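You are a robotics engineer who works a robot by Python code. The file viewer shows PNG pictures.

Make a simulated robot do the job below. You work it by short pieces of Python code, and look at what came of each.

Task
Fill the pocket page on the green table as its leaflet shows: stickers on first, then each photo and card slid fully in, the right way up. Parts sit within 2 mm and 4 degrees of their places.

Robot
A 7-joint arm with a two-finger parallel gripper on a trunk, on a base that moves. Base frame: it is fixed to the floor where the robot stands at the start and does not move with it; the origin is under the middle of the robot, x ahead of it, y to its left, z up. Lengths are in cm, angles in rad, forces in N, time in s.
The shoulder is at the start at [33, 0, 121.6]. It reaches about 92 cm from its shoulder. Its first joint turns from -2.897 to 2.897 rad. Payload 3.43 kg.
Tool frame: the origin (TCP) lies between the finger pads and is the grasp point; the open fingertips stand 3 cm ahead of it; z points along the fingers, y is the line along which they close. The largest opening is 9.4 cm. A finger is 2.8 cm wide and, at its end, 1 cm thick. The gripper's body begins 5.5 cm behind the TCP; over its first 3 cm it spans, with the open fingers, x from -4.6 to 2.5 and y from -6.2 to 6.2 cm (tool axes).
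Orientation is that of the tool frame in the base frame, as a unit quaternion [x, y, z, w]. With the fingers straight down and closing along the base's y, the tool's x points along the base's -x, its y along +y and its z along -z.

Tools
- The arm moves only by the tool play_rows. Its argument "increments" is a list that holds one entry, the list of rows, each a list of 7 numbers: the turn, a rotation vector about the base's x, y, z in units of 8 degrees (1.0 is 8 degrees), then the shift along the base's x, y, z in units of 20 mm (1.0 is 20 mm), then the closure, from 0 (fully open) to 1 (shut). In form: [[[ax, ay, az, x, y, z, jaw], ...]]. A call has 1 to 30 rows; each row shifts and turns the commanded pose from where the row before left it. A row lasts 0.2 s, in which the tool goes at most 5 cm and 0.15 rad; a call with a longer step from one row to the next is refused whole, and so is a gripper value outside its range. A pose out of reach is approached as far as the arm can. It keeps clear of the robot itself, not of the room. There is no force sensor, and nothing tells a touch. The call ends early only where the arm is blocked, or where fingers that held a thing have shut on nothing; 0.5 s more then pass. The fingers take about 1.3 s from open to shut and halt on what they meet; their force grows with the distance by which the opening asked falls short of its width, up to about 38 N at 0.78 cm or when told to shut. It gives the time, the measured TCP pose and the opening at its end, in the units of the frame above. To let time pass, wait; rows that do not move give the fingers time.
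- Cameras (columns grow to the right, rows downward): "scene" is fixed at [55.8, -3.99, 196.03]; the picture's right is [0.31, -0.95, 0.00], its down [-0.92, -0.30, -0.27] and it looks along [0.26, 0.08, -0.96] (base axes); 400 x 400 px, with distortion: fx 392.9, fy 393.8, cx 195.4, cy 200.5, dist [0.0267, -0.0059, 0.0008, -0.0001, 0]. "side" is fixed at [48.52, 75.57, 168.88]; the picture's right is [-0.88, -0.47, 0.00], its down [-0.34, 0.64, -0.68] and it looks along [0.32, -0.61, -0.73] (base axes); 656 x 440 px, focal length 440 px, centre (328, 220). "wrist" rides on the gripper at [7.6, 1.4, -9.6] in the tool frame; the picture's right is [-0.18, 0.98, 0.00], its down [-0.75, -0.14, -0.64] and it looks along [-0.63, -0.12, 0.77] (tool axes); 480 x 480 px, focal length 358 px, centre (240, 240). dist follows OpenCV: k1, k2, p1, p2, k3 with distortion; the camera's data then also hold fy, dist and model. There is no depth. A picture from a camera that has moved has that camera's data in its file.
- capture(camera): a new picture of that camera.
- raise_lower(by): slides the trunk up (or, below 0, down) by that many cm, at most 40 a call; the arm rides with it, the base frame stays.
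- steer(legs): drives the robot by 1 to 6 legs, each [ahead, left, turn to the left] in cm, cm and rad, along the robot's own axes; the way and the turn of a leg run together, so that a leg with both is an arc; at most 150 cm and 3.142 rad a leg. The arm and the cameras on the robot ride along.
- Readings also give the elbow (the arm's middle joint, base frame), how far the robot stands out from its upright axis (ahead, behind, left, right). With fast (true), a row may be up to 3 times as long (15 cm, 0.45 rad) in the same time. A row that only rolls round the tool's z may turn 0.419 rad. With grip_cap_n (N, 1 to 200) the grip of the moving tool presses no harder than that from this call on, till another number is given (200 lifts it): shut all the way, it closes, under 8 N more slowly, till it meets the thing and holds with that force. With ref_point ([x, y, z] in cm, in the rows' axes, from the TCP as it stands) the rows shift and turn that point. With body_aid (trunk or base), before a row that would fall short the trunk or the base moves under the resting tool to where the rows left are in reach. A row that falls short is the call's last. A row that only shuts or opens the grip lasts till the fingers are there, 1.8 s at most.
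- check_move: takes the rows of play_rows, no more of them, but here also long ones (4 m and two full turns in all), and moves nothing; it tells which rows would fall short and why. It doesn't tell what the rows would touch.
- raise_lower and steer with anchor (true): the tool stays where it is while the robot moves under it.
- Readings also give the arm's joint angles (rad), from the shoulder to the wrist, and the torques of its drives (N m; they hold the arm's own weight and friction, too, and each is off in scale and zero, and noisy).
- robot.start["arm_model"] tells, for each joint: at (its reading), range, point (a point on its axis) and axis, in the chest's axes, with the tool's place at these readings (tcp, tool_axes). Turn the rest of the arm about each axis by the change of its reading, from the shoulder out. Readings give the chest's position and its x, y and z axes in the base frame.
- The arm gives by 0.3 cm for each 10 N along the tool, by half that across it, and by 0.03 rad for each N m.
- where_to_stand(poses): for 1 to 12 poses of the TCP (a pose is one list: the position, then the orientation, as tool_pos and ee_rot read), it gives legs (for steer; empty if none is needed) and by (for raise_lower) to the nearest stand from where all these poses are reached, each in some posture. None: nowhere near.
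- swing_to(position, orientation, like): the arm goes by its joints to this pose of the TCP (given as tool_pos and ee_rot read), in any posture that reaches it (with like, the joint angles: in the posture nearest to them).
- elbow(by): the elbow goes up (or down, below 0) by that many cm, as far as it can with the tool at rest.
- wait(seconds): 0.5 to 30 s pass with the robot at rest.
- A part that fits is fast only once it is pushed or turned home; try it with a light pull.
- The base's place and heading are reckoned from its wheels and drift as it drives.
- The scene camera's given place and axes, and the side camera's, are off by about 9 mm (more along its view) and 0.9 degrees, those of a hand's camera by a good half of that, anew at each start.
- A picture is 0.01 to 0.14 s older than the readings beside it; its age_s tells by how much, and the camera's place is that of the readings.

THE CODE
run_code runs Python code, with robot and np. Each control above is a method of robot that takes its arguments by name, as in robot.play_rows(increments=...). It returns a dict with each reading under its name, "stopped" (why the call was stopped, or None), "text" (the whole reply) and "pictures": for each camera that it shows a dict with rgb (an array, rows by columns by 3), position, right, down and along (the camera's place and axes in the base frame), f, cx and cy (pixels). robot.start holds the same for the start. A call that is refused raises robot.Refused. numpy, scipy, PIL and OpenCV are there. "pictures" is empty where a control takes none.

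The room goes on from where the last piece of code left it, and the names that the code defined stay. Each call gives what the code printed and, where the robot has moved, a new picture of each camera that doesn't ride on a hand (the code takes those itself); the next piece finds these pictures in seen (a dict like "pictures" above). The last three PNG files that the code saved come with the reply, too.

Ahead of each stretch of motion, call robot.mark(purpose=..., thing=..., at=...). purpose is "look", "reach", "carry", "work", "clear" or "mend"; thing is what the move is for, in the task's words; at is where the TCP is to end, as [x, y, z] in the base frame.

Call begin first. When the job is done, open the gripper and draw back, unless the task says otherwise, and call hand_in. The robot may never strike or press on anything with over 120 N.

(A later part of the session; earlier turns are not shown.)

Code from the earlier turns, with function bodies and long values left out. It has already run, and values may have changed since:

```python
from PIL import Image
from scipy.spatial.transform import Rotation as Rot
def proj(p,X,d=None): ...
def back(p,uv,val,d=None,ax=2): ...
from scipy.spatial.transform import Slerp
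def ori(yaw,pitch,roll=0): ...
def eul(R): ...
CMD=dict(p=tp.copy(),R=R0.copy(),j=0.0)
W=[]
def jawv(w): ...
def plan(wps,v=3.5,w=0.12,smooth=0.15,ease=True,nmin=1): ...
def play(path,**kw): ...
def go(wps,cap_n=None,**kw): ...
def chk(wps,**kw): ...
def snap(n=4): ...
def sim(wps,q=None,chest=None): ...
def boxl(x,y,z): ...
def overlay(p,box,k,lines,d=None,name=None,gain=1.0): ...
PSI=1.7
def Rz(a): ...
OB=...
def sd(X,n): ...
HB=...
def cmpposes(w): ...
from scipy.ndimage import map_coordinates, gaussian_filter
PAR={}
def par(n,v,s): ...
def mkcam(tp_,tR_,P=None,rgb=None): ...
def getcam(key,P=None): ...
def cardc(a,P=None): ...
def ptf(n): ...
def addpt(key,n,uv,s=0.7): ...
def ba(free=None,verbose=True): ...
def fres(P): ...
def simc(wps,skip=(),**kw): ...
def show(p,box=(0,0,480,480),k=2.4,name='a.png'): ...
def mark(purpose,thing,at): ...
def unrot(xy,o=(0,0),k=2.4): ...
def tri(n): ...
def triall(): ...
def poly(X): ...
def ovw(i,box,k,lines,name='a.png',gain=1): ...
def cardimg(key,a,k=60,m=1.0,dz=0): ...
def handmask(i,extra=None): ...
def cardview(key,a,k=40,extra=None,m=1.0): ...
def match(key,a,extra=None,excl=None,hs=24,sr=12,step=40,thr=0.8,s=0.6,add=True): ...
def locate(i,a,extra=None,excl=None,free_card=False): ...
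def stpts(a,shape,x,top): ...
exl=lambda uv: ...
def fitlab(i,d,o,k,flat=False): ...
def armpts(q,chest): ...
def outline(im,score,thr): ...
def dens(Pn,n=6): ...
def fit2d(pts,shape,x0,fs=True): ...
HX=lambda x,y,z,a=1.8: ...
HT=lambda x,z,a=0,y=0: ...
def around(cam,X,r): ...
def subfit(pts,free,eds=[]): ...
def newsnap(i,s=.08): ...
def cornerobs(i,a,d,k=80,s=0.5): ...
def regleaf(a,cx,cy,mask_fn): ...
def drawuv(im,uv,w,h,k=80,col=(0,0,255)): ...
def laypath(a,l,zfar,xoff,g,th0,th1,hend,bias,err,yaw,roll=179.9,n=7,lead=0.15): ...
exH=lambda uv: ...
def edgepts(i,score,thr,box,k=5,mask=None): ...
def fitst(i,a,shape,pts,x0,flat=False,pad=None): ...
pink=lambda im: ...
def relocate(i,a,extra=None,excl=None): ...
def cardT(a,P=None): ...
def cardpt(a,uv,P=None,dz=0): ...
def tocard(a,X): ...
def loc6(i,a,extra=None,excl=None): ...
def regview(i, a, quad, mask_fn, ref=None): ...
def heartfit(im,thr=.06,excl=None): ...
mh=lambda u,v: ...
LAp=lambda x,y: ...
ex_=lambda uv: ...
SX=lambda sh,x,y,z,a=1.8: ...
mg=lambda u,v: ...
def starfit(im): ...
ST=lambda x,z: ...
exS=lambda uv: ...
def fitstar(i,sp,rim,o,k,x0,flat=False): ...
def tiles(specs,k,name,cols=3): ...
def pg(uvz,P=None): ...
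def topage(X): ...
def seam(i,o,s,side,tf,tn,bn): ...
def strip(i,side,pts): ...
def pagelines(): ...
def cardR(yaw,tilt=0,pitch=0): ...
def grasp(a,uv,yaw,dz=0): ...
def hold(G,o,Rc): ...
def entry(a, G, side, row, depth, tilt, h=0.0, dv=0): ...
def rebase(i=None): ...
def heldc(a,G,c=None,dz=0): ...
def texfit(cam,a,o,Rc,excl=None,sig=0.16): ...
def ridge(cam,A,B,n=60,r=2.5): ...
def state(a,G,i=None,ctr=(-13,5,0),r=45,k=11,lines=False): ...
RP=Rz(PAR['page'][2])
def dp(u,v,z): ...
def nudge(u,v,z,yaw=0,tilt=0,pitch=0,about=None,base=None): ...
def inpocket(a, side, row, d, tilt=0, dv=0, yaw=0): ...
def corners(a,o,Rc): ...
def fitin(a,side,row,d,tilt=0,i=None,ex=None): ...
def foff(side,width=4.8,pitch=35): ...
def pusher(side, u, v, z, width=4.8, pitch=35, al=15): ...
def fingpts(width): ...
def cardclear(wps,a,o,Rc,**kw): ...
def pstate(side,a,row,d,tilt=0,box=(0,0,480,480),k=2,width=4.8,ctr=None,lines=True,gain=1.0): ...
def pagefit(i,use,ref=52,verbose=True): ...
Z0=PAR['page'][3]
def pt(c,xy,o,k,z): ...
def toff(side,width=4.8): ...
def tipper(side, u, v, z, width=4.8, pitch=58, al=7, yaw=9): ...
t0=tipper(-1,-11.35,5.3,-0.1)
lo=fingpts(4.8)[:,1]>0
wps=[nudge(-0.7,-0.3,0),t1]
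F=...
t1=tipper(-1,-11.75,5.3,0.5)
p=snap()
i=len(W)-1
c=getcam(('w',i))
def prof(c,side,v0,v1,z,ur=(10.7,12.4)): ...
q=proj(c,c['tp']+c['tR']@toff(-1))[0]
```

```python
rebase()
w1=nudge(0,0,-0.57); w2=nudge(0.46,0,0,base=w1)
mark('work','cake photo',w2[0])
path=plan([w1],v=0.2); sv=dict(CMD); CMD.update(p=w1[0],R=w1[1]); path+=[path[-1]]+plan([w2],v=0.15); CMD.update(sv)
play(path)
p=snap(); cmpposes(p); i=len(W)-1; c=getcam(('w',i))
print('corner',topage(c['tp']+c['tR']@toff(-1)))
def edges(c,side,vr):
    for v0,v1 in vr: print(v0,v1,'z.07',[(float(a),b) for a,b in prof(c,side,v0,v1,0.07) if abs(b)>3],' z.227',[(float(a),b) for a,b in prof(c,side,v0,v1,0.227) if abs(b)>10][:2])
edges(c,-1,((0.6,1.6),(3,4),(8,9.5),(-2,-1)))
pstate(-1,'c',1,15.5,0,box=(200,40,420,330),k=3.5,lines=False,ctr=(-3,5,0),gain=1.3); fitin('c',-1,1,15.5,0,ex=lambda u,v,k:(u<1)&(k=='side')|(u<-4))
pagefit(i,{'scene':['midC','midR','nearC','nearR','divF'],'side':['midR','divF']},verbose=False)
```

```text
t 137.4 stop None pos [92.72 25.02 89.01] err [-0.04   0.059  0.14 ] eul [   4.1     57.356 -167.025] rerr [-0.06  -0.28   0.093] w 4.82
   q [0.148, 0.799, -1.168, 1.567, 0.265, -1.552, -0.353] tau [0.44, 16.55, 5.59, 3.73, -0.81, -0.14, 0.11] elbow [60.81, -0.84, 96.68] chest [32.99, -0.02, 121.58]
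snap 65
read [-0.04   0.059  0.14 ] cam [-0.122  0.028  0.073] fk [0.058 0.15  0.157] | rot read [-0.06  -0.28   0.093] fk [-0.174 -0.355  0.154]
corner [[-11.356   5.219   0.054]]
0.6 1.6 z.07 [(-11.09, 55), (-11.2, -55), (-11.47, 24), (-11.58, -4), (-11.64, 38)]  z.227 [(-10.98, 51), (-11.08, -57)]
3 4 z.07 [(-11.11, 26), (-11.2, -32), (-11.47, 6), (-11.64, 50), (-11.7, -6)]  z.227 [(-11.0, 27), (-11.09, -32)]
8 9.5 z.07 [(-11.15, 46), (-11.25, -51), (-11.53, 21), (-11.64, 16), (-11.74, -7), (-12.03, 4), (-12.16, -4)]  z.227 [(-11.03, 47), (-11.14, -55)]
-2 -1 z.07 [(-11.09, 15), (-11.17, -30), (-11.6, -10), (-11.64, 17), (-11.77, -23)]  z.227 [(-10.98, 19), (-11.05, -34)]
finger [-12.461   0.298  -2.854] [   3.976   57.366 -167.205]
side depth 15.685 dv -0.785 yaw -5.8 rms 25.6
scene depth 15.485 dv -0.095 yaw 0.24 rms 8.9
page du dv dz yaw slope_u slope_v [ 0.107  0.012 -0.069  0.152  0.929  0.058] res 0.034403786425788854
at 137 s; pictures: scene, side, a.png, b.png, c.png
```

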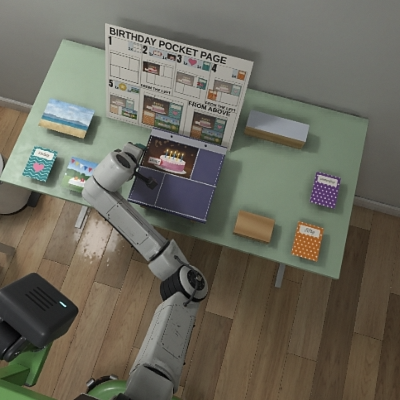

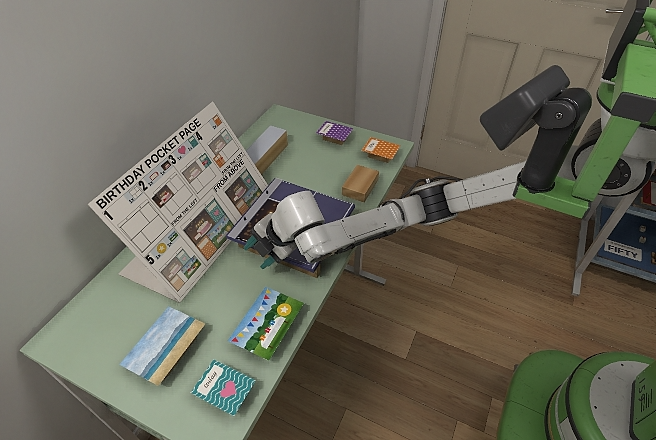

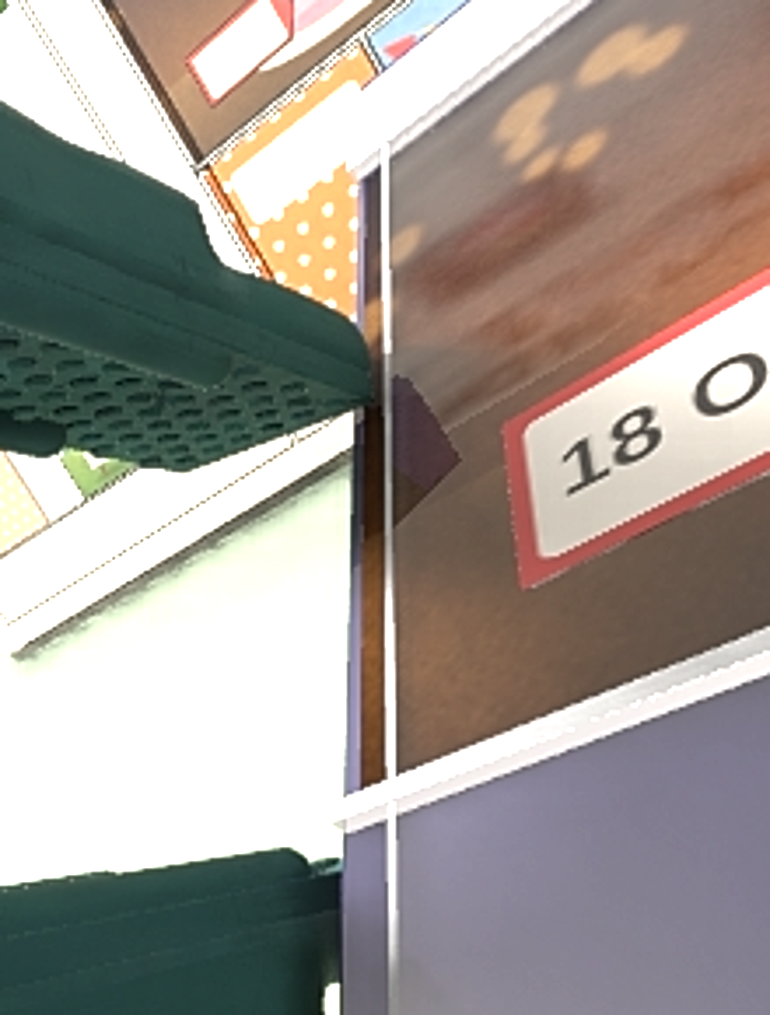

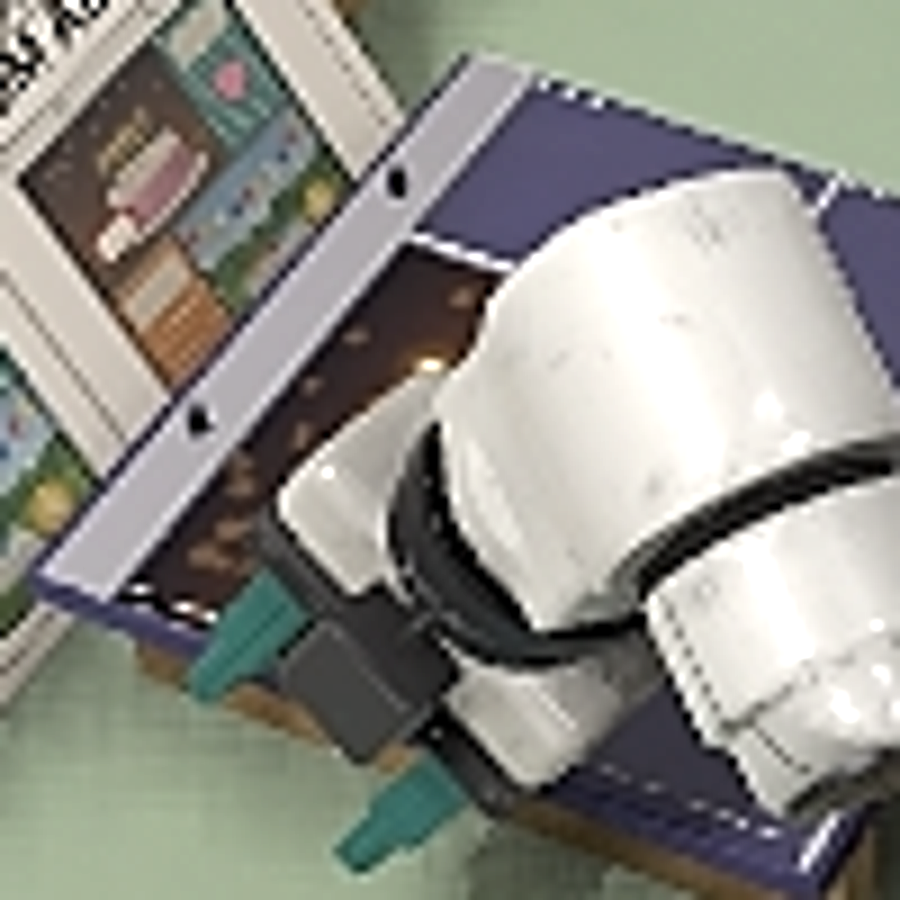

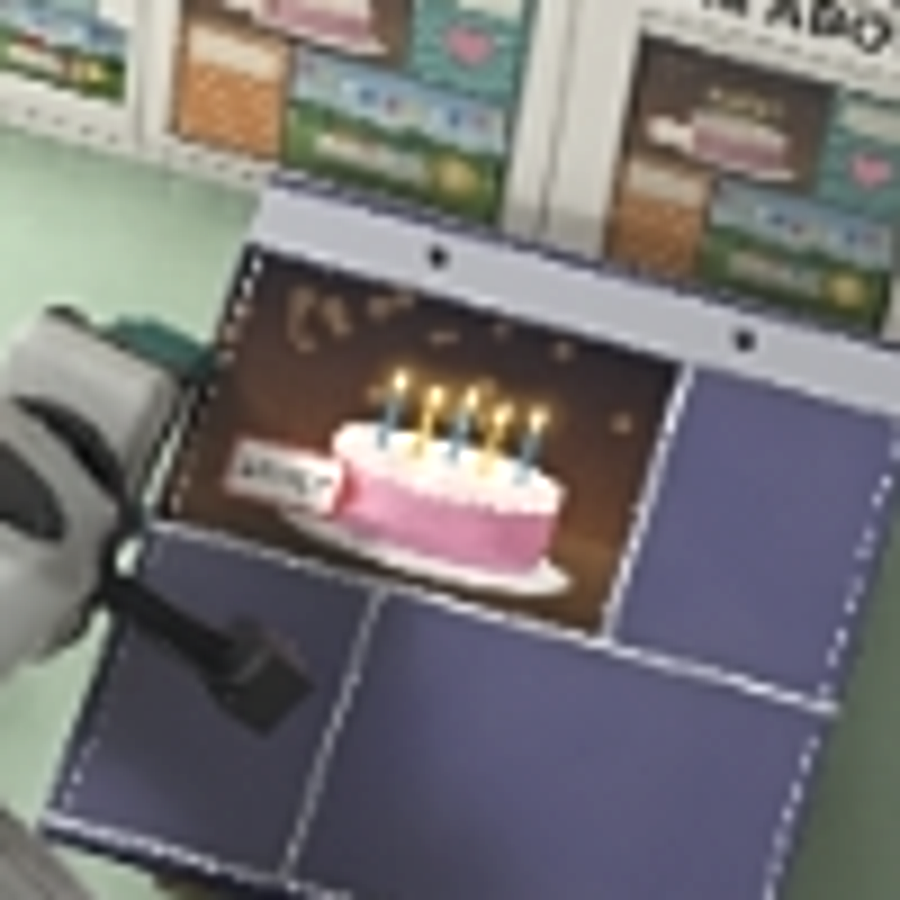

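```python
w1=nudge(0.12,0,0.02); w2=nudge(-0.06,0,0.8,base=w1)
play([w1,w1,w1])
mark('clear','cake photo',w2[0]); go([w2],v=0.3)
p=snap(); i=len(W)-1; c=getcam(('w',i))
print('corner',topage(c['tp']+c['tR']@toff(-1)))
edges(c,-1,((0.6,1.6),(3,4),(8,9.5),(-2,-1)))
pstate(-1,'c',1,15.6,0,box=(200,40,420,330),k=3.5,lines=False,ctr=(-3,5,0),gain=1.3); fitin('c',-1,1,15.6,0,ex=lambda u,v,k:(u<1)&(k=='side')|(u<-4))
pagefit(i,{'scene':['midR','nearL','nearC','nearR','divN']},verbose=True)
```

```text
t 138.1 stop None pos [92.83 24.95 88.92] err [0.066 0.109 0.03 ] eul [   4.1     57.356 -167.025] rerr [-0.06  -0.28   0.093] w 4.82
   q [0.152, 0.798, -1.168, 1.571, 0.265, -1.553, -0.354] tau [-0.65, 16.89, 5.53, 4.29, -0.76, -0.14, 0.17] elbow [60.44, -1.27, 96.69] chest [32.99, -0.02, 121.57]
t 139.4 stop None pos [92.79 24.91 89.74] err [0.028 0.009 0.05 ] eul [   4.105   57.534 -166.943] rerr [-0.029 -0.099  0.028] w 4.79
   q [0.148, 0.805, -1.159, 1.58, 0.276, -1.571, -0.356] tau [-0.69, 19.09, 6.41, 5.31, -1.31, 0.38, 0.12] elbow [61.02, -0.59, 96.93] chest [33.01, -0.02, 121.57]
snap 66
corner [[-11.269   5.204   0.734]]
0.6 1.6 z.07 [(-11.23, 54), (-11.32, -57), (-11.47, 20), (-11.74, -7), (-11.8, 47), (-11.85, -7)]  z.227 [(-11.12, 56), (-11.21, -55)]
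3 4 z.07 [(-11.26, 27), (-11.35, -33), (-11.49, 13), (-11.81, 44), (-11.86, -7)]  z.227 [(-11.15, 26), (-11.24, -34)]
8 9.5 z.07 [(-11.3, 34), (-11.39, -43), (-11.54, 24), (-11.83, 9), (-12.06, -6)]  z.227 [(-11.2, 38), (-11.28, -38)]
-2 -1 z.07 [(-11.21, 18), (-11.29, -27), (-11.72, -10), (-11.79, 46), (-12.27, -26)]  z.227 [(-11.1, 21), (-11.18, -28)]
finger [-12.386   0.274  -2.153] [   4.037   57.576 -167.039]
side depth 15.75 dv -0.054 yaw 0.57 rms 29.5
scene depth 15.634 dv -0.091 yaw 0.31 rms 8.7
scene midR [-0.09 -0.13 -0.24 -0.2 ]
scene nearL [0.26 0.25 0.22 0.23]
scene nearC [ 0.14  0.09  0.01 -0.05]
scene nearR [-0.08 -0.14 -0.17 -0.27]
scene divN [-0.58 -0.61 -0.56 -0.67]
page du dv dz yaw slope_u slope_v [ 0.162 -0.041  0.065  0.301  0.68  -0.339] res 0.01579777893106836
at 139 s; pictures: scene, side, a.png, b.png, c.png
```

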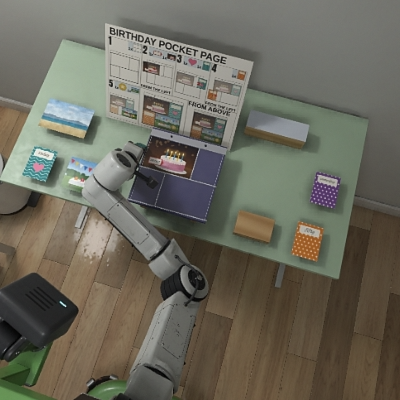

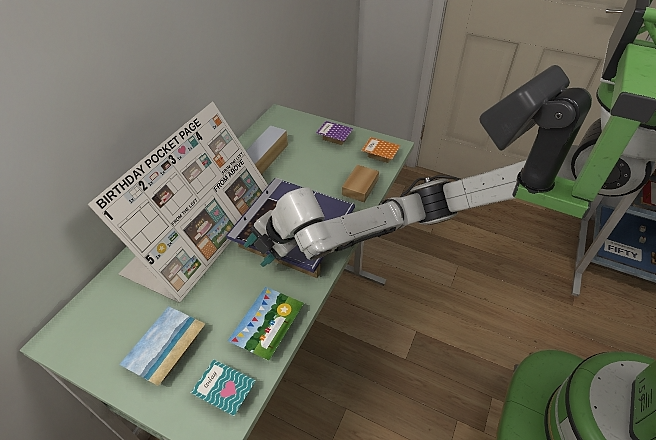

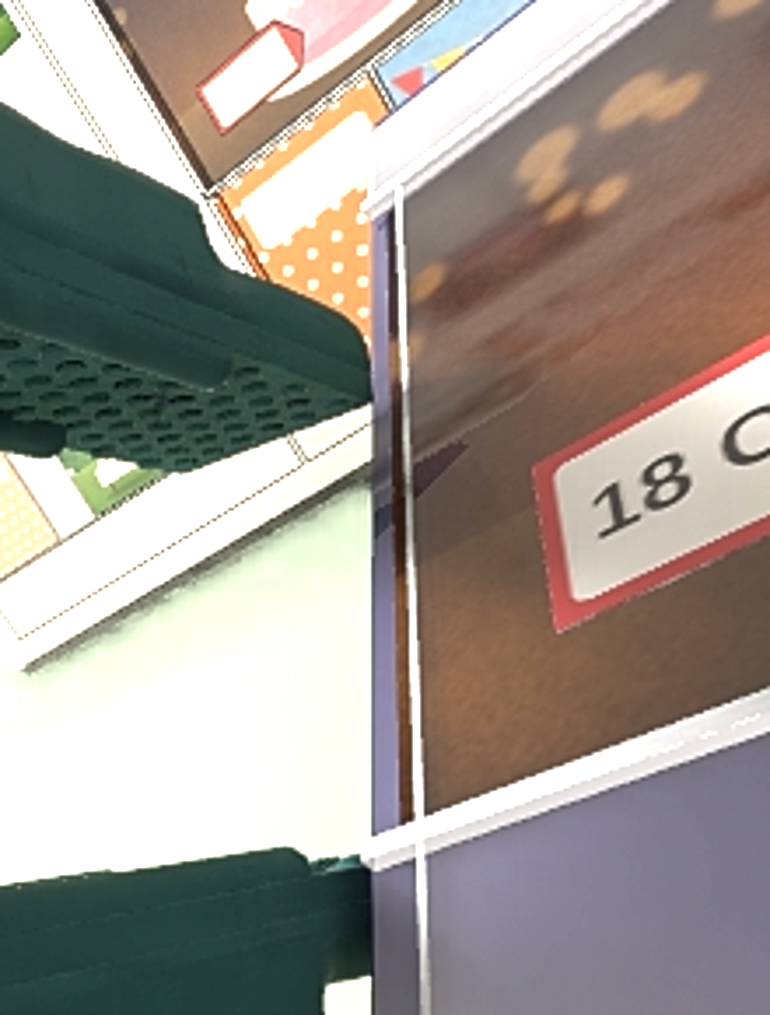

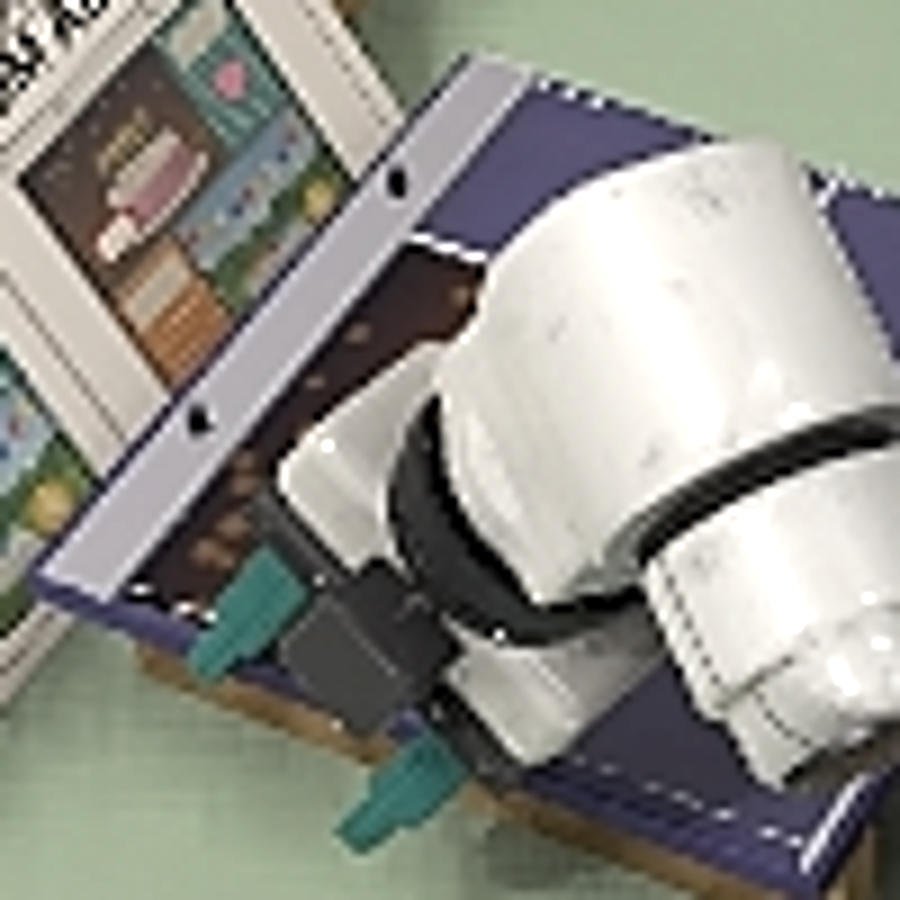

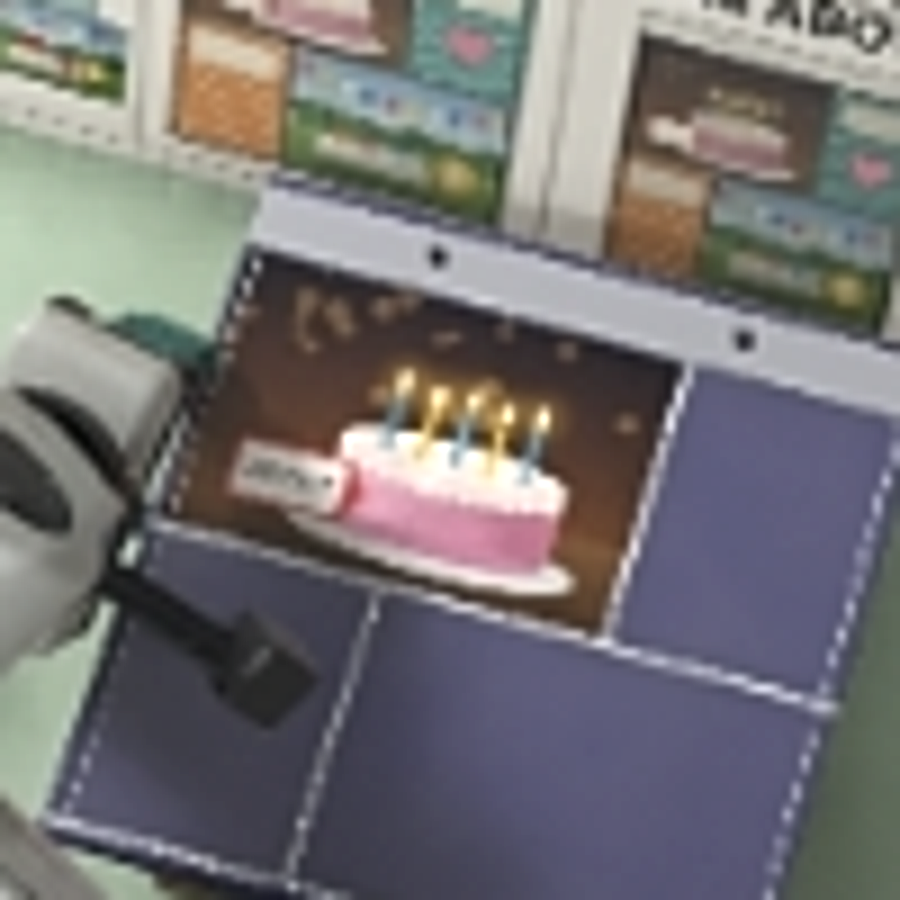

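```python
for k,v in HB.items(): print(k,v.min(0),v.max(0))
OB['cake']=((85.15,-14.3,81.8),(3.6,5.62,1.76))
def hclear(e,obs):
    out={}
    for k,v in HB.items():
        X=e[0]+v@e[1].T
        for n in obs:
            d=sd(X,n).min()
            if d<1.5: out[k+'-'+n]=round(float(d),2)
    return out
for yaw in (0,2,4,6,10):
  for inset in (1.0,):
    pk_,Rk_,G_=grasp('t',(3.805-inset,-5.085+1.3),yaw,0.06)
    print('yaw',yaw,'pick',hclear((pk_,Rk_),['table','garden']))
    for tilt in (3,4):
        for d in (-0.4,2.4):
            print('   tilt',tilt,'d',d,hclear(entry('t',G_,1,1,d,tilt,0.02),['cake','page','table']))
```

```text
body [ -2.4   -4.72 -10.5 ] [ 2.4   4.72 -5.5 ]
box [ -4.6  -2.5 -11. ] [-2.5  2.5 -6. ]
cam [  6.8  -0.2 -13.2] [10.3  3.6 -9.3]
flange [ -3.668  -3.693 -17.   ] [  3.7    3.69 -10.5 ]
yaw 0 pick {}
   tilt 3 d -0.4 {'body-cake': -0.25, 'cam-cake': 1.14}
   tilt 3 d 2.4 {'box-page': -0.37, 'cam-cake': 1.15, 'flange-page': 0.97}
   tilt 4 d -0.4 {'body-cake': -0.1, 'cam-cake': 1.38}
   tilt 4 d 2.4 {'box-page': -0.36, 'cam-cake': 1.38, 'flange-page': 0.97}
yaw 2 pick {}
   tilt 3 d -0.4 {'body-cake': -0.23, 'cam-cake': 1.16}
   tilt 3 d 2.4 {'body-cake': 1.32, 'box-page': -0.09, 'cam-cake': 1.16, 'flange-page': 1.37}
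   tilt 4 d -0.4 {'body-cake': -0.12, 'cam-cake': 1.41}
   tilt 4 d 2.4 {'body-cake': 1.24, 'box-page': -0.05, 'cam-cake': 1.41, 'flange-page': 1.38}
yaw 4 pick {}
   tilt 3 d -0.4 {'body-cake': -0.25, 'cam-cake': 1.18}
   tilt 3 d 2.4 {'body-cake': 0.92, 'box-page': 0.23, 'cam-cake': 1.18}
   tilt 4 d -0.4 {'body-cake': -0.1, 'cam-cake': 1.43}
   tilt 4 d 2.4 {'body-cake': 0.86, 'box-page': 0.23, 'cam-cake': 1.43}
yaw 6 pick {}
   tilt 3 d -0.4 {'body-cake': -0.24, 'cam-cake': 1.2, 'flange-cake': 1.47}
   tilt 3 d 2.4 {'body-cake': 0.49, 'box-page': 0.56, 'cam-cake': 1.2}
   tilt 4 d -0.4 {'body-cake': -0.12, 'cam-cake': 1.46}
   tilt 4 d 2.4 {'body-cake': 0.47, 'box-page': 0.56, 'cam-cake': 1.46}
yaw 10 pick {}
   tilt 3 d -0.4 {'body-cake': -0.24, 'cam-cake': 1.24, 'flange-cake': 1.35}
   tilt 3 d 2.4 {'body-cake': -0.05, 'box-page': 1.23, 'cam-cake': 1.24}
   tilt 4 d -0.4 {'body-cake': -0.12, 'flange-cake': 1.48}
   tilt 4 d 2.4 {'body-cake': 0.06, 'box-page': 1.23}
at 139 s; pictures: none, as the robot has not moved
```

```python
def obl(n):
    c_,h=OB[n]; return [(np.array(c_)+Rz(PSI)@a,np.array(c_)+Rz(PSI)@b) for a,b in boxl((-h[0],h[0]),(-h[1],h[1]),(-h[2],h[2]))]
ims=[]
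for kk in ('side','scene'):
    cm=getcam((kk,58)); b=around(cm,np.array([OB['cake'][0]]),30); ims.append(np.hstack([overlay(cm,b,10,[(obl('cake'),(255,0,0))],gain=1.2),overlay(cm,b,10,[],gain=1.2)]))
Image.fromarray(np.vstack(ims)).save('a.png')
ovw(52,(280,230,480,430),5,[(obl('cake'),(255,0,0))],'b.png')
for kk in ('side','scene'):
    for a in 'tg': print(kk,a,texfit(getcam((kk,66)),a,*cardT(a))[2:],texfit(getcam((kk,52)),a,*cardT(a))[2:])
c=getcam(('w',58)); cm=getcam(('side',58))
L=[(c['tp']+c['tR']@a,c['tp']+c['tR']@b) for a,b in boxl((-4.6,-2.5),(-2.5,2.5),(-11,-6))]
b=around(cm,(c['tp']-8*c['tR'][:,2])[None],30); Image.fromarray(np.hstack([overlay(cm,b,10,[(L,(255,0,0))],gain=1.6),overlay(cm,b,10,[],gain=1.6)])).save('c.png')
```

```text
side t (array([0.01 , 0.022, 0.096]), np.float64(27.424232008803962)) (array([0.01 , 0.022, 0.089]), np.float64(27.391571774643534))
side g (array([-0.066, -0.007, -0.005]), np.float64(21.6622027601235)) (array([-0.065, -0.007,  0.02 ]), np.float64(21.71745526293293))
scene t (array([0.012, 0.027, 0.13 ]), np.float64(10.837565610036757)) (array([0.012, 0.026, 0.134]), np.float64(10.887670247146172))
scene g (array([-0.039,  0.024, -0.712]), np.float64(22.557015187311894)) (array([-0.021,  0.024, -0.069]), np.float64(11.814992393219237))
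at 139 s; pictures: a.png, b.png, c.png
```

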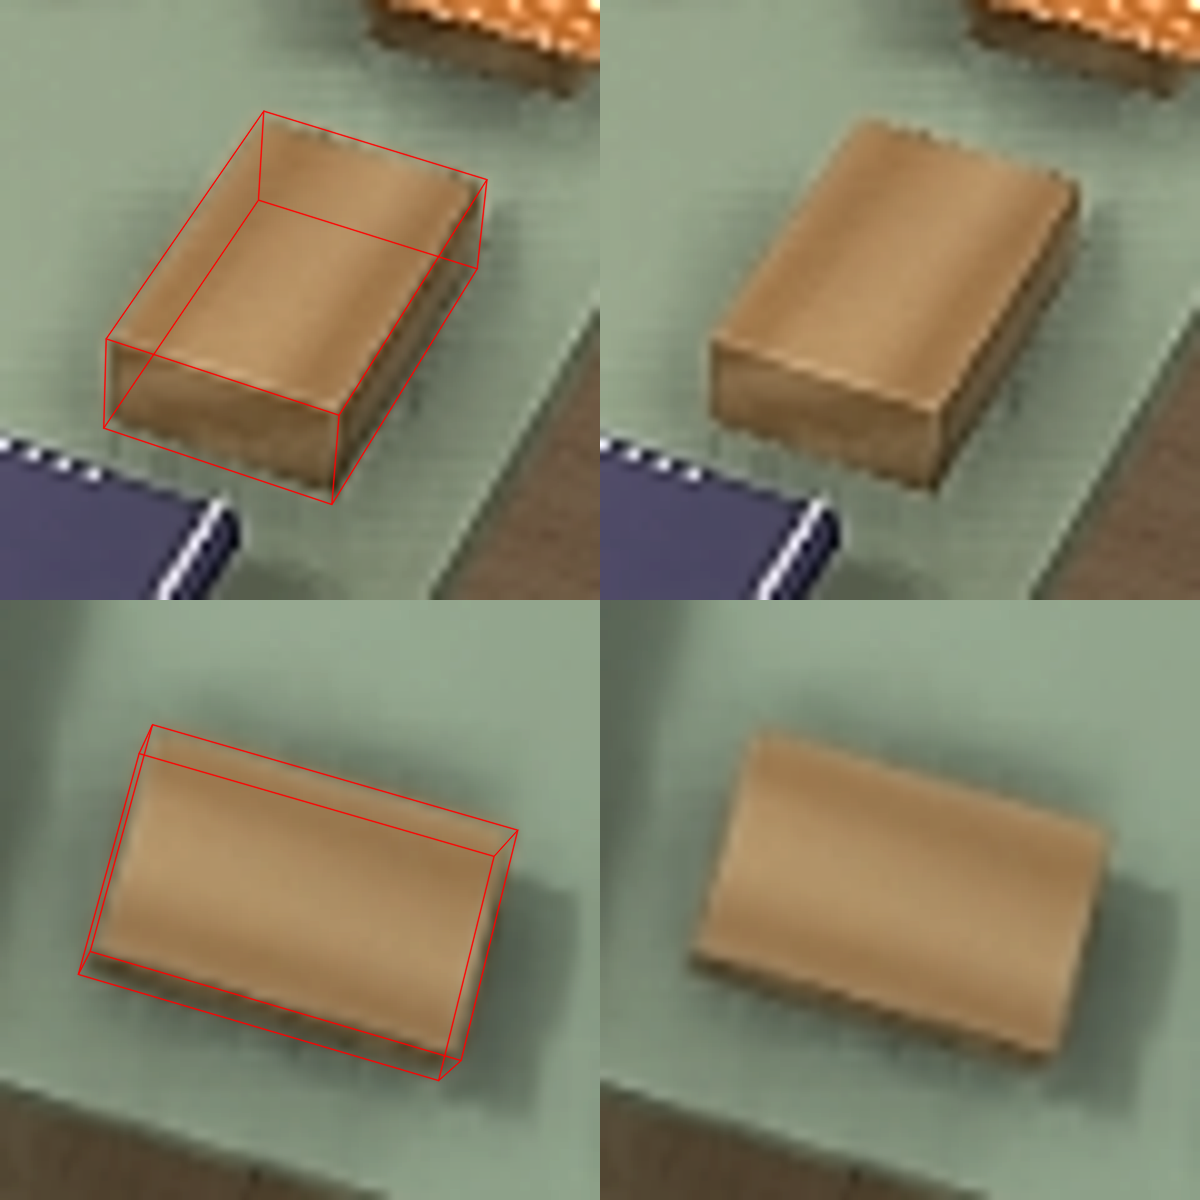

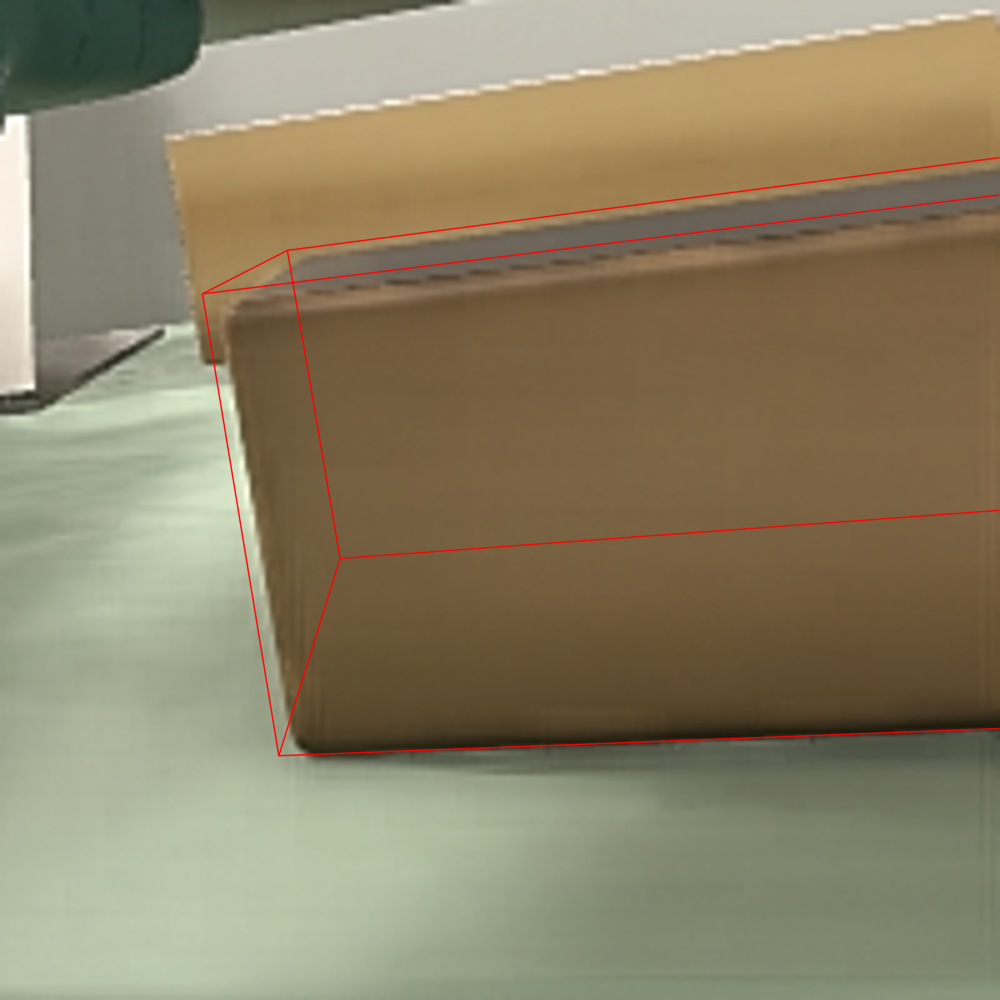

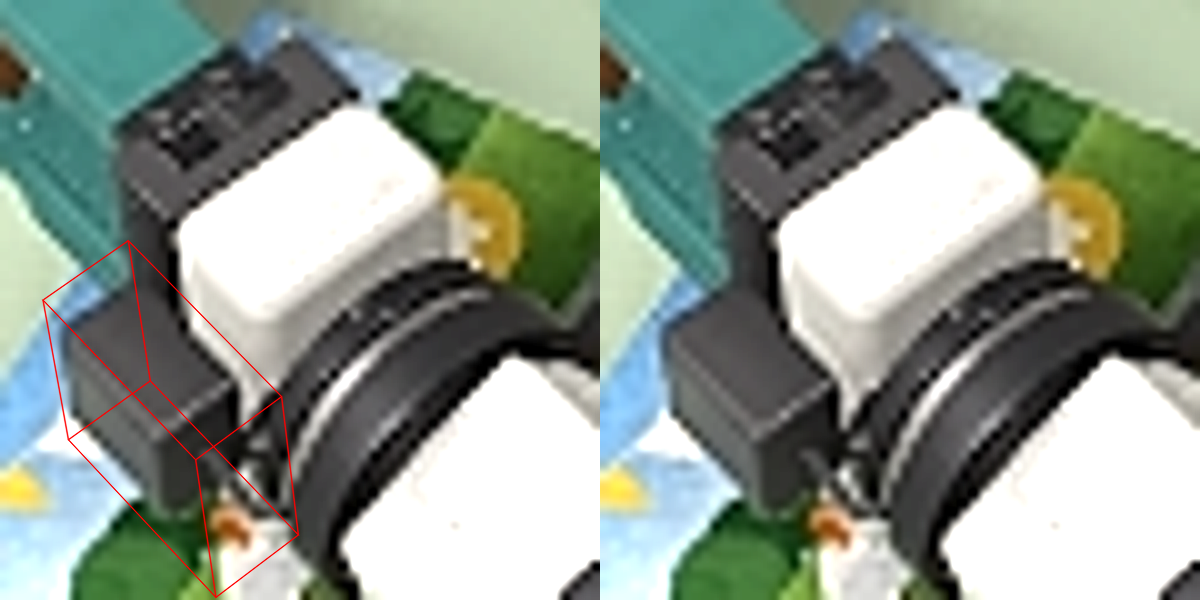

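```python
PAR['card_t']=PAR['card_t']+[0.024,-0.01,0.1]
pk,Rk,Gt=grasp('t',(3.805-1.0,-5.085+1.3),5,0.06); pre=pk-2.8*Rk[:,2]; j19=jawv(1.9)
Rm=Slerp([0,1],Rot.from_matrix([CMD['R'],Rk]))
wps=[nudge(-2.5,-1.5,1.8),(pre+[0,-4,3.0],Rm(0.88).as_matrix(),j19),(pre,Rk,j19)]
simc(wps)
e0=entry('t',Gt,1,1,-1.3,7,1.0)
carry=[(pk+[0,-0.3,7.5],Rk,1),((79,0,91.5),e0[1],1),(*e0,1)]
allw=wps+[(pk,Rk,j19)]+carry+[(*entry('t',Gt,1,1,2.4,4,0),1)]
sim(allw); print(chk(allw)); simc(allw,skip=('teal',))
for p_,R_,j in plan(wps):
    X=p_+fingpts(9.4*(1-j))@R_.T; print([round(float(sd(X,n).min()),1) for n in ('page','garden','teal','table')],end=' ')
```

```text
rows 13 qend [-0.54  0.75 -1.58  0.93 -0.73 -1.52  0.46] margin 0.4 [(4.4, ('body', 'page')), (5.3, ('body', 'garden')), (6.0, ('cam', 'page')), (6.8, ('body', 'table')), (7.0, ('box', 'garden'))]
[91.181 27.35  91.49 ] [   4.   58. -167.] q [ 0.1   0.82 -1.15  1.61  0.28 -1.63 -0.31] elb [61.5  0.6 97.5] wr [ 80.2  26.6 108.8] a6 [ 0.76 -0.46  0.46] 
[73.846 46.094 86.626] [   6.    7. -178.] q [-0.31  0.71 -1.59  1.27 -0.71 -1.57  0.27] elb [54.7 11.  93.4] wr [53.6 44.  89.1] a6 [0.09 0.25 0.96] 
[73.846 50.094 83.626] [  7.   0. 180.] q [-0.53  0.76 -1.59  0.93 -0.72 -1.52  0.46] elb [53.  16.2 94.6] wr [53.5 47.6 83.6] a6 [-0.05  0.44  0.9 ] 
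[76.624 50.438 83.626] [  7.   0. 180.] q [-0.55  0.79 -1.58  0.85 -0.7  -1.46  0.5 ] elb [53.5 16.9 95.4] wr [56.3 47.9 83.6] a6 [-0.06  0.47  0.88] 
[76.624 50.138 91.126] [  7.   0. 180.] q [-0.43  0.83 -1.56  1.13 -0.71 -1.54  0.29] elb [56.3 14.8 96.5] wr [56.3 47.6 91.1] a6 [-0.03  0.28  0.96] 
[79.   0.  91.5] [  7.   1. 173.] q [ 1.19  1.21 -2.47  2.   -1.06 -1.17  0.47] elb [ 47.6 -30.4 105.6] wr [58.6 -2.4 91.7] a6 [-0.06  0.55  0.83] 
[90.543 -8.107 89.409] [  7.   1. 173.] q [ 1.1   1.29 -2.34  1.6  -1.11 -0.92  0.84] elb [ 51.2 -29.9 108.7] wr [ 70.2 -10.5  89.6] a6 [-0.09  0.81  0.57] 
[90.424 -4.443 88.051] [  7.   0. 176.] q [ 1.05  1.22 -2.32  1.59 -1.09 -0.96  0.81] elb [ 52.2 -28.1 106.3] wr [70.1 -6.9 88.2] a6 [-0.09  0.77  0.64] 
every row is in reach
rows 35 qend [ 1.07  1.2  -2.3   1.59 -1.11 -0.93  0.8 ] margin 0.13 [(0.4, ('body', 'cake')), (0.4, ('box', 'page')), (1.4, ('cam', 'cake')), (2.0, ('flange', 'page')), (2.1, ('flange', 'cake'))]
[1.0, 4.1, 22.7, 5.7] [2.7, 3.1, 20.8, 6.2] [4.7, 2.6, 18.6, 6.1] [6.8, 2.2, 16.5, 5.8] [9.0, 1.8, 14.3, 5.4] [11.3, 1.5, 12.1, 5.1] [13.5, 1.2, 9.9, 4.8] [15.7, 0.9, 7.7, 4.5] [18.0, 0.8, 5.5, 4.4] [20.4, 0.4, 3.2, 3.9] [22.8, 1.6, 1.7, 3.3] [25.0, 3.4, 1.5, 2.1] [25.8, 4.2, 1.3, 1.6]
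at 139 s; pictures: scene, side
```

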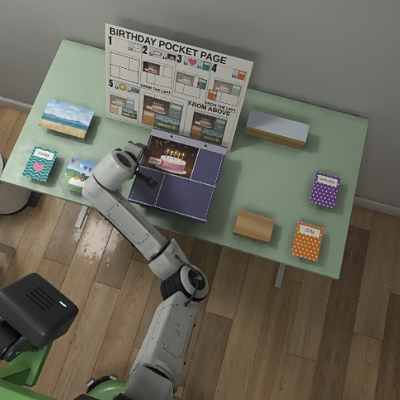

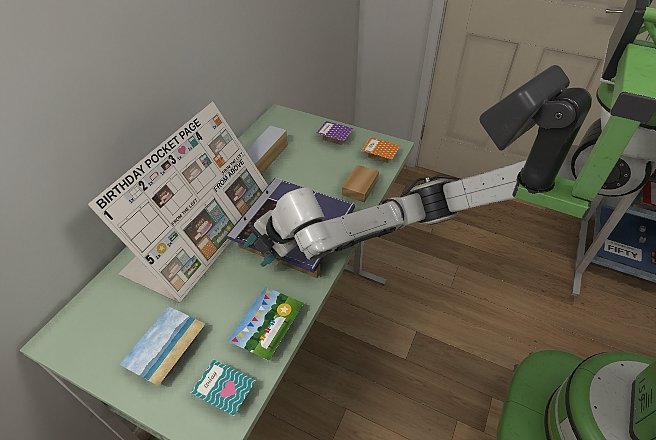

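```python
wps=[nudge(-2.5,-1.5,2.2),(pre+[-0.3,-4.5,4.8],Rm(0.88).as_matrix(),j19),(pre,Rk,j19)]
print([min(round(float(sd(p_+fingpts(9.4*(1-j))@R_.T,n).min()),1) for p_,R_,j in plan(wps,v=3)) for n in ('page','garden','teal','table')])
mark('reach','teal card',pk)
go(wps,v=3)
p=snap(); cmpposes(p); i=len(W)-1; c=getcam(('w',i)); print(c['tp']-pre,eul(c['tR']))
ovw(i,(0,0,480,480),2,[(poly(cardc('t')),(255,0,0))],'a.png'); ovw(i,(220,150,420,290),6,[],'b.png')
cm=getcam(('side',i)); overlay(cm,around(cm,pk[None]+[3,0,0],55),8,[],name='c.png',gain=1.2)
```

```text
[0.9, 1.8, 1.3, 1.6]
t 143.0 stop None pos [73.98 50.23 83.52] err [ 0.134  0.136 -0.106] eul [   7.224   -0.358 -179.793] rerr [ 0.25  -0.329  0.17 ] w 1.79
   q [-0.539, 0.754, -1.578, 0.918, -0.731, -1.517, 0.466] tau [0.12, 17.75, 4.93, 3.77, -1.12, -0.5, 0.07] elbow [52.8, 16.22, 94.79] chest [33.0, -0.02, 121.57]
snap 67
read [ 0.134  0.136 -0.106] cam [-0.046  0.057 -0.199] fk [ 0.163  0.017 -0.069] | rot read [ 0.25  -0.329  0.17 ] fk [ 0.141 -0.213 -0.01 ]
[ 0.073  0.08  -0.125] [   7.147   -0.303 -179.874]
at 143 s; pictures: scene, side, a.png, b.png, c.png
```

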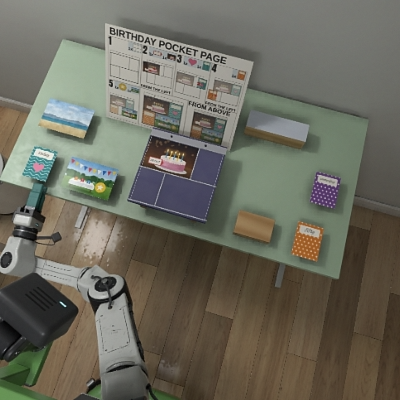

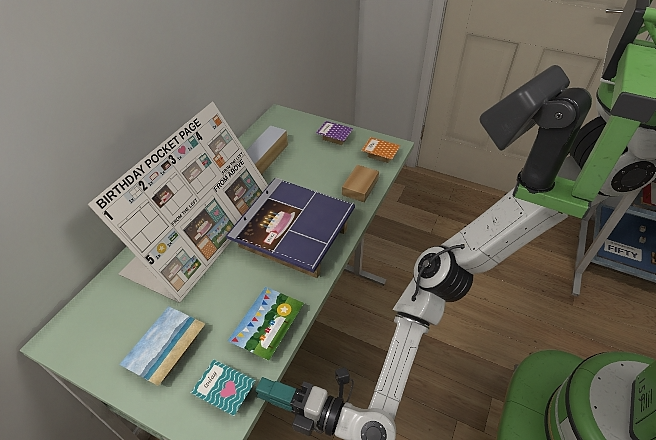

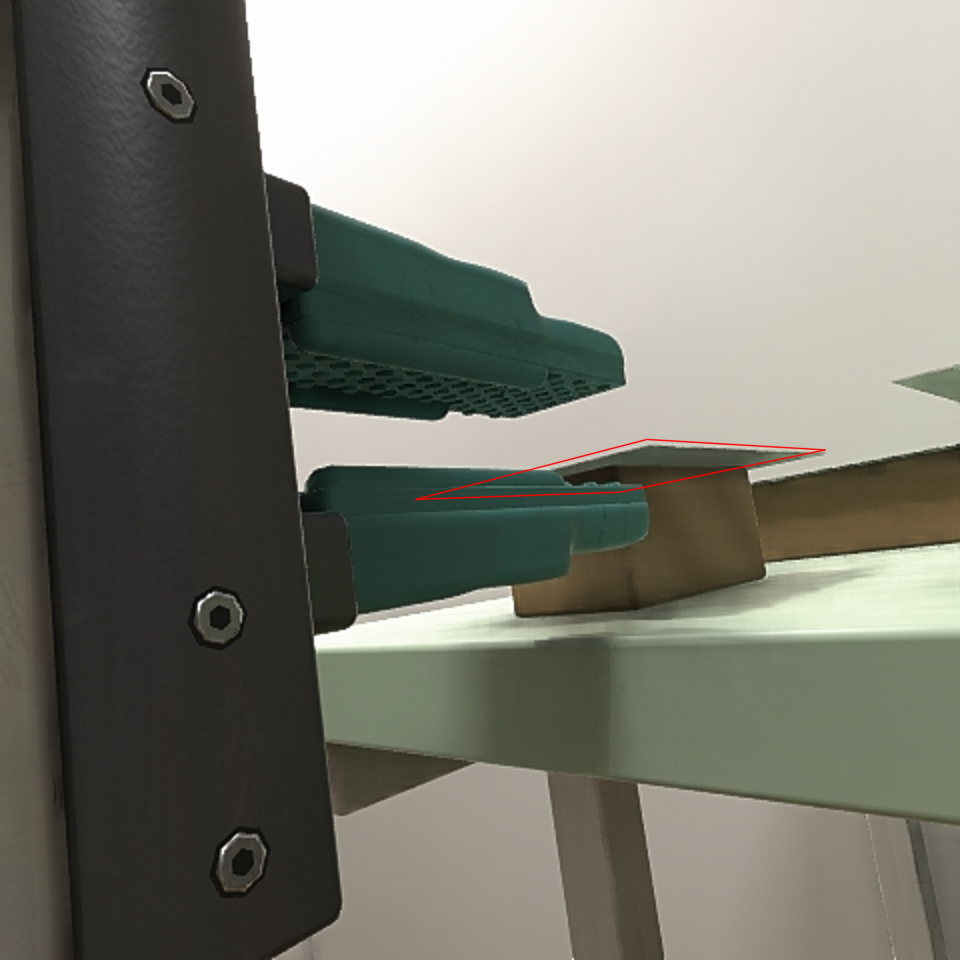

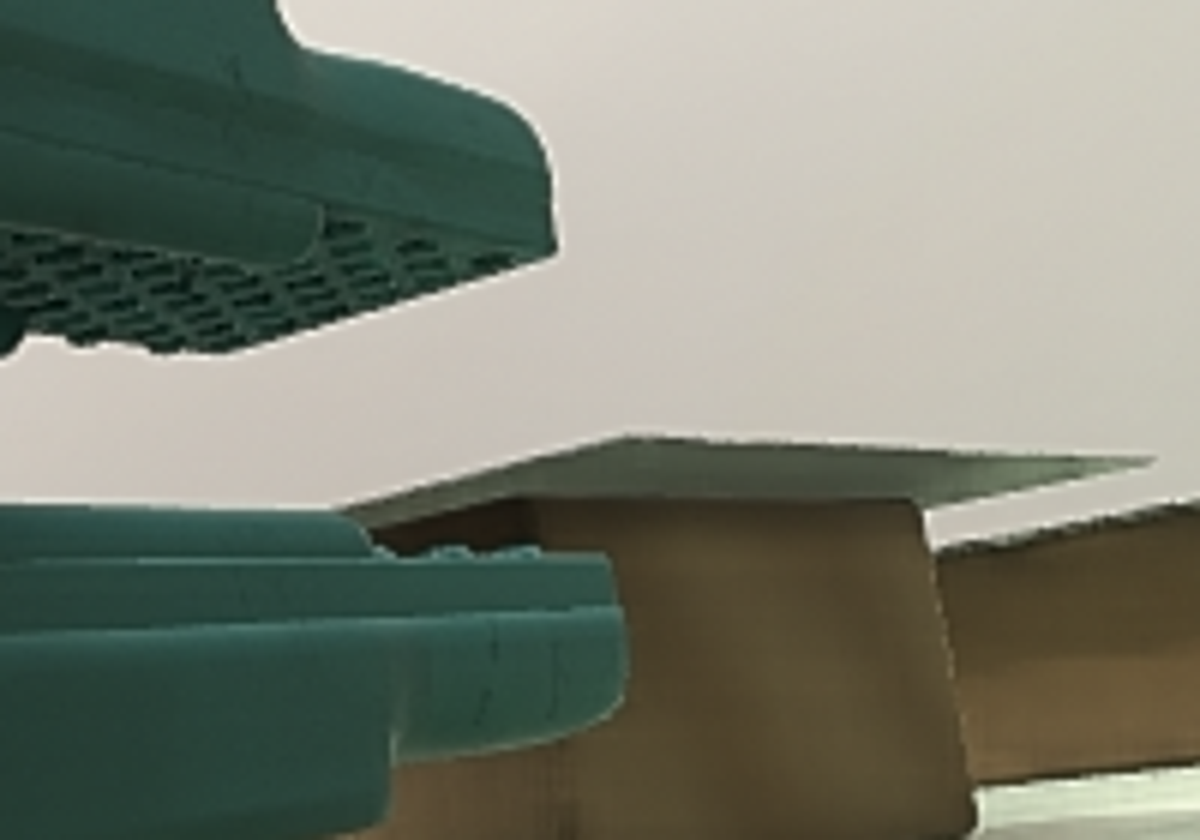

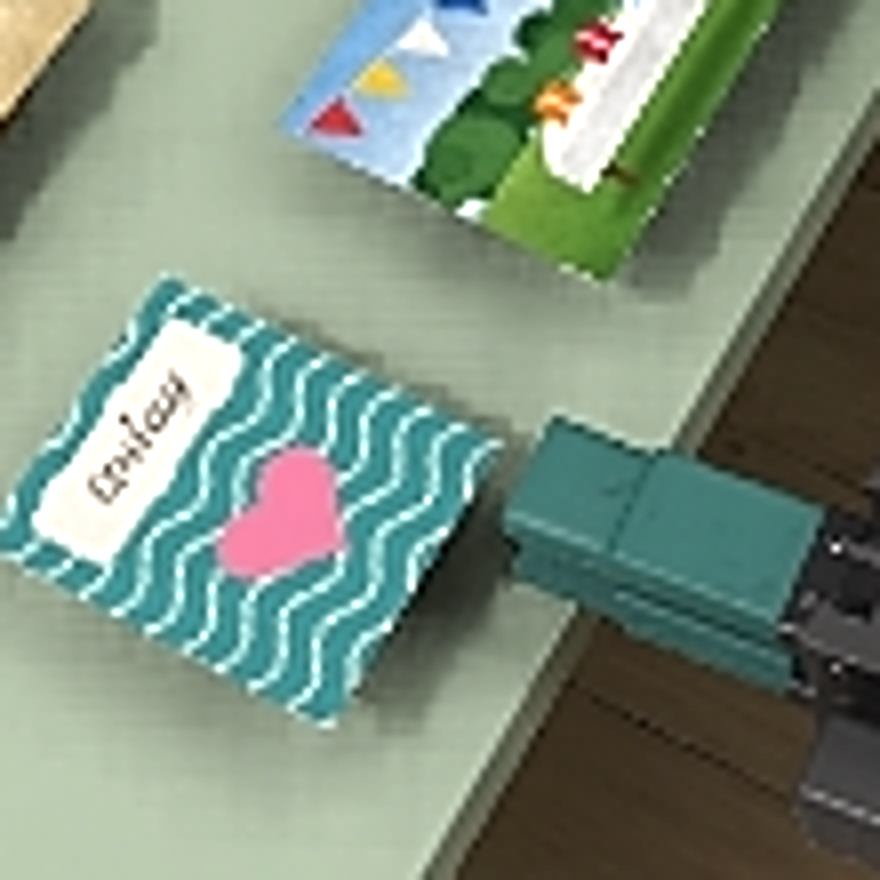

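```python
print(tocard('t',back(c,unrot((530,497),(220,150),6),cardpt('t',(1.75,-3.5))[0][1],None,1)), tocard('t',back(c,unrot((625,437),(220,150),6),cardpt('t',(3.805,-5.085))[0][1],None,1)))
print(pagefit(67,{'scene':['midR','nearL','nearC','nearR','divN'],'side':['midR','nearL','nearC','nearR','divN']},verbose=False)); fitin('c',-1,1,15.6,0)
rebase(); pkk=pk+[0,0,-0.05]
go([(pkk,Rk,j19)],v=0.9)
p=snap(); i=len(W)-1; c=getcam(('w',i)); print(c['tp']-pk,eul(c['tR']))
ovw(i,(220,150,420,290),6,[(poly(cardc('t')),(255,0,0))],'a.png')
for kk in ('side','scene'): print(kk,texfit(getcam((kk,i)),'t',*cardT('t'),lambda u,v:(u>0)&(v<-1.5))[2:])
```

```text
[[ 1.759 -3.261 -0.134]] [[ 3.806 -5.068 -0.132]]
page du dv dz yaw slope_u slope_v [ 0.126 -0.005 -0.001  0.385  0.086 -0.067] res 0.01291780723139589
[ 0.126 -0.005 -0.001  0.385  0.086 -0.067]
side depth 15.6 dv -0.13 yaw 0.61 rms 14.3
scene depth 15.634 dv -0.104 yaw 0.55 rms 7.8
t 144.1 stop None pos [76.58 50.49 83.57] err [-0.044  0.052 -0.006] eul [   7.224    0.114 -179.993] rerr [-0.007  0.114  0.17 ] w 1.79
   q [-0.548, 0.782, -1.564, 0.852, -0.71, -1.45, 0.487] tau [0.35, 19.92, 5.18, 3.03, -0.87, -0.07, 0.14] elbow [53.43, 16.9, 95.21] chest [32.99, -0.02, 121.58]
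snap 68
[-0.09  -0.001  0.021] [   7.17     0.185 -179.989]
side (array([0.002, 0.   , 0.045]), np.float64(27.909503833893396))
scene (array([0.003, 0.006, 0.121]), np.float64(11.077654200952596))
at 144 s; pictures: scene, side, a.png
```

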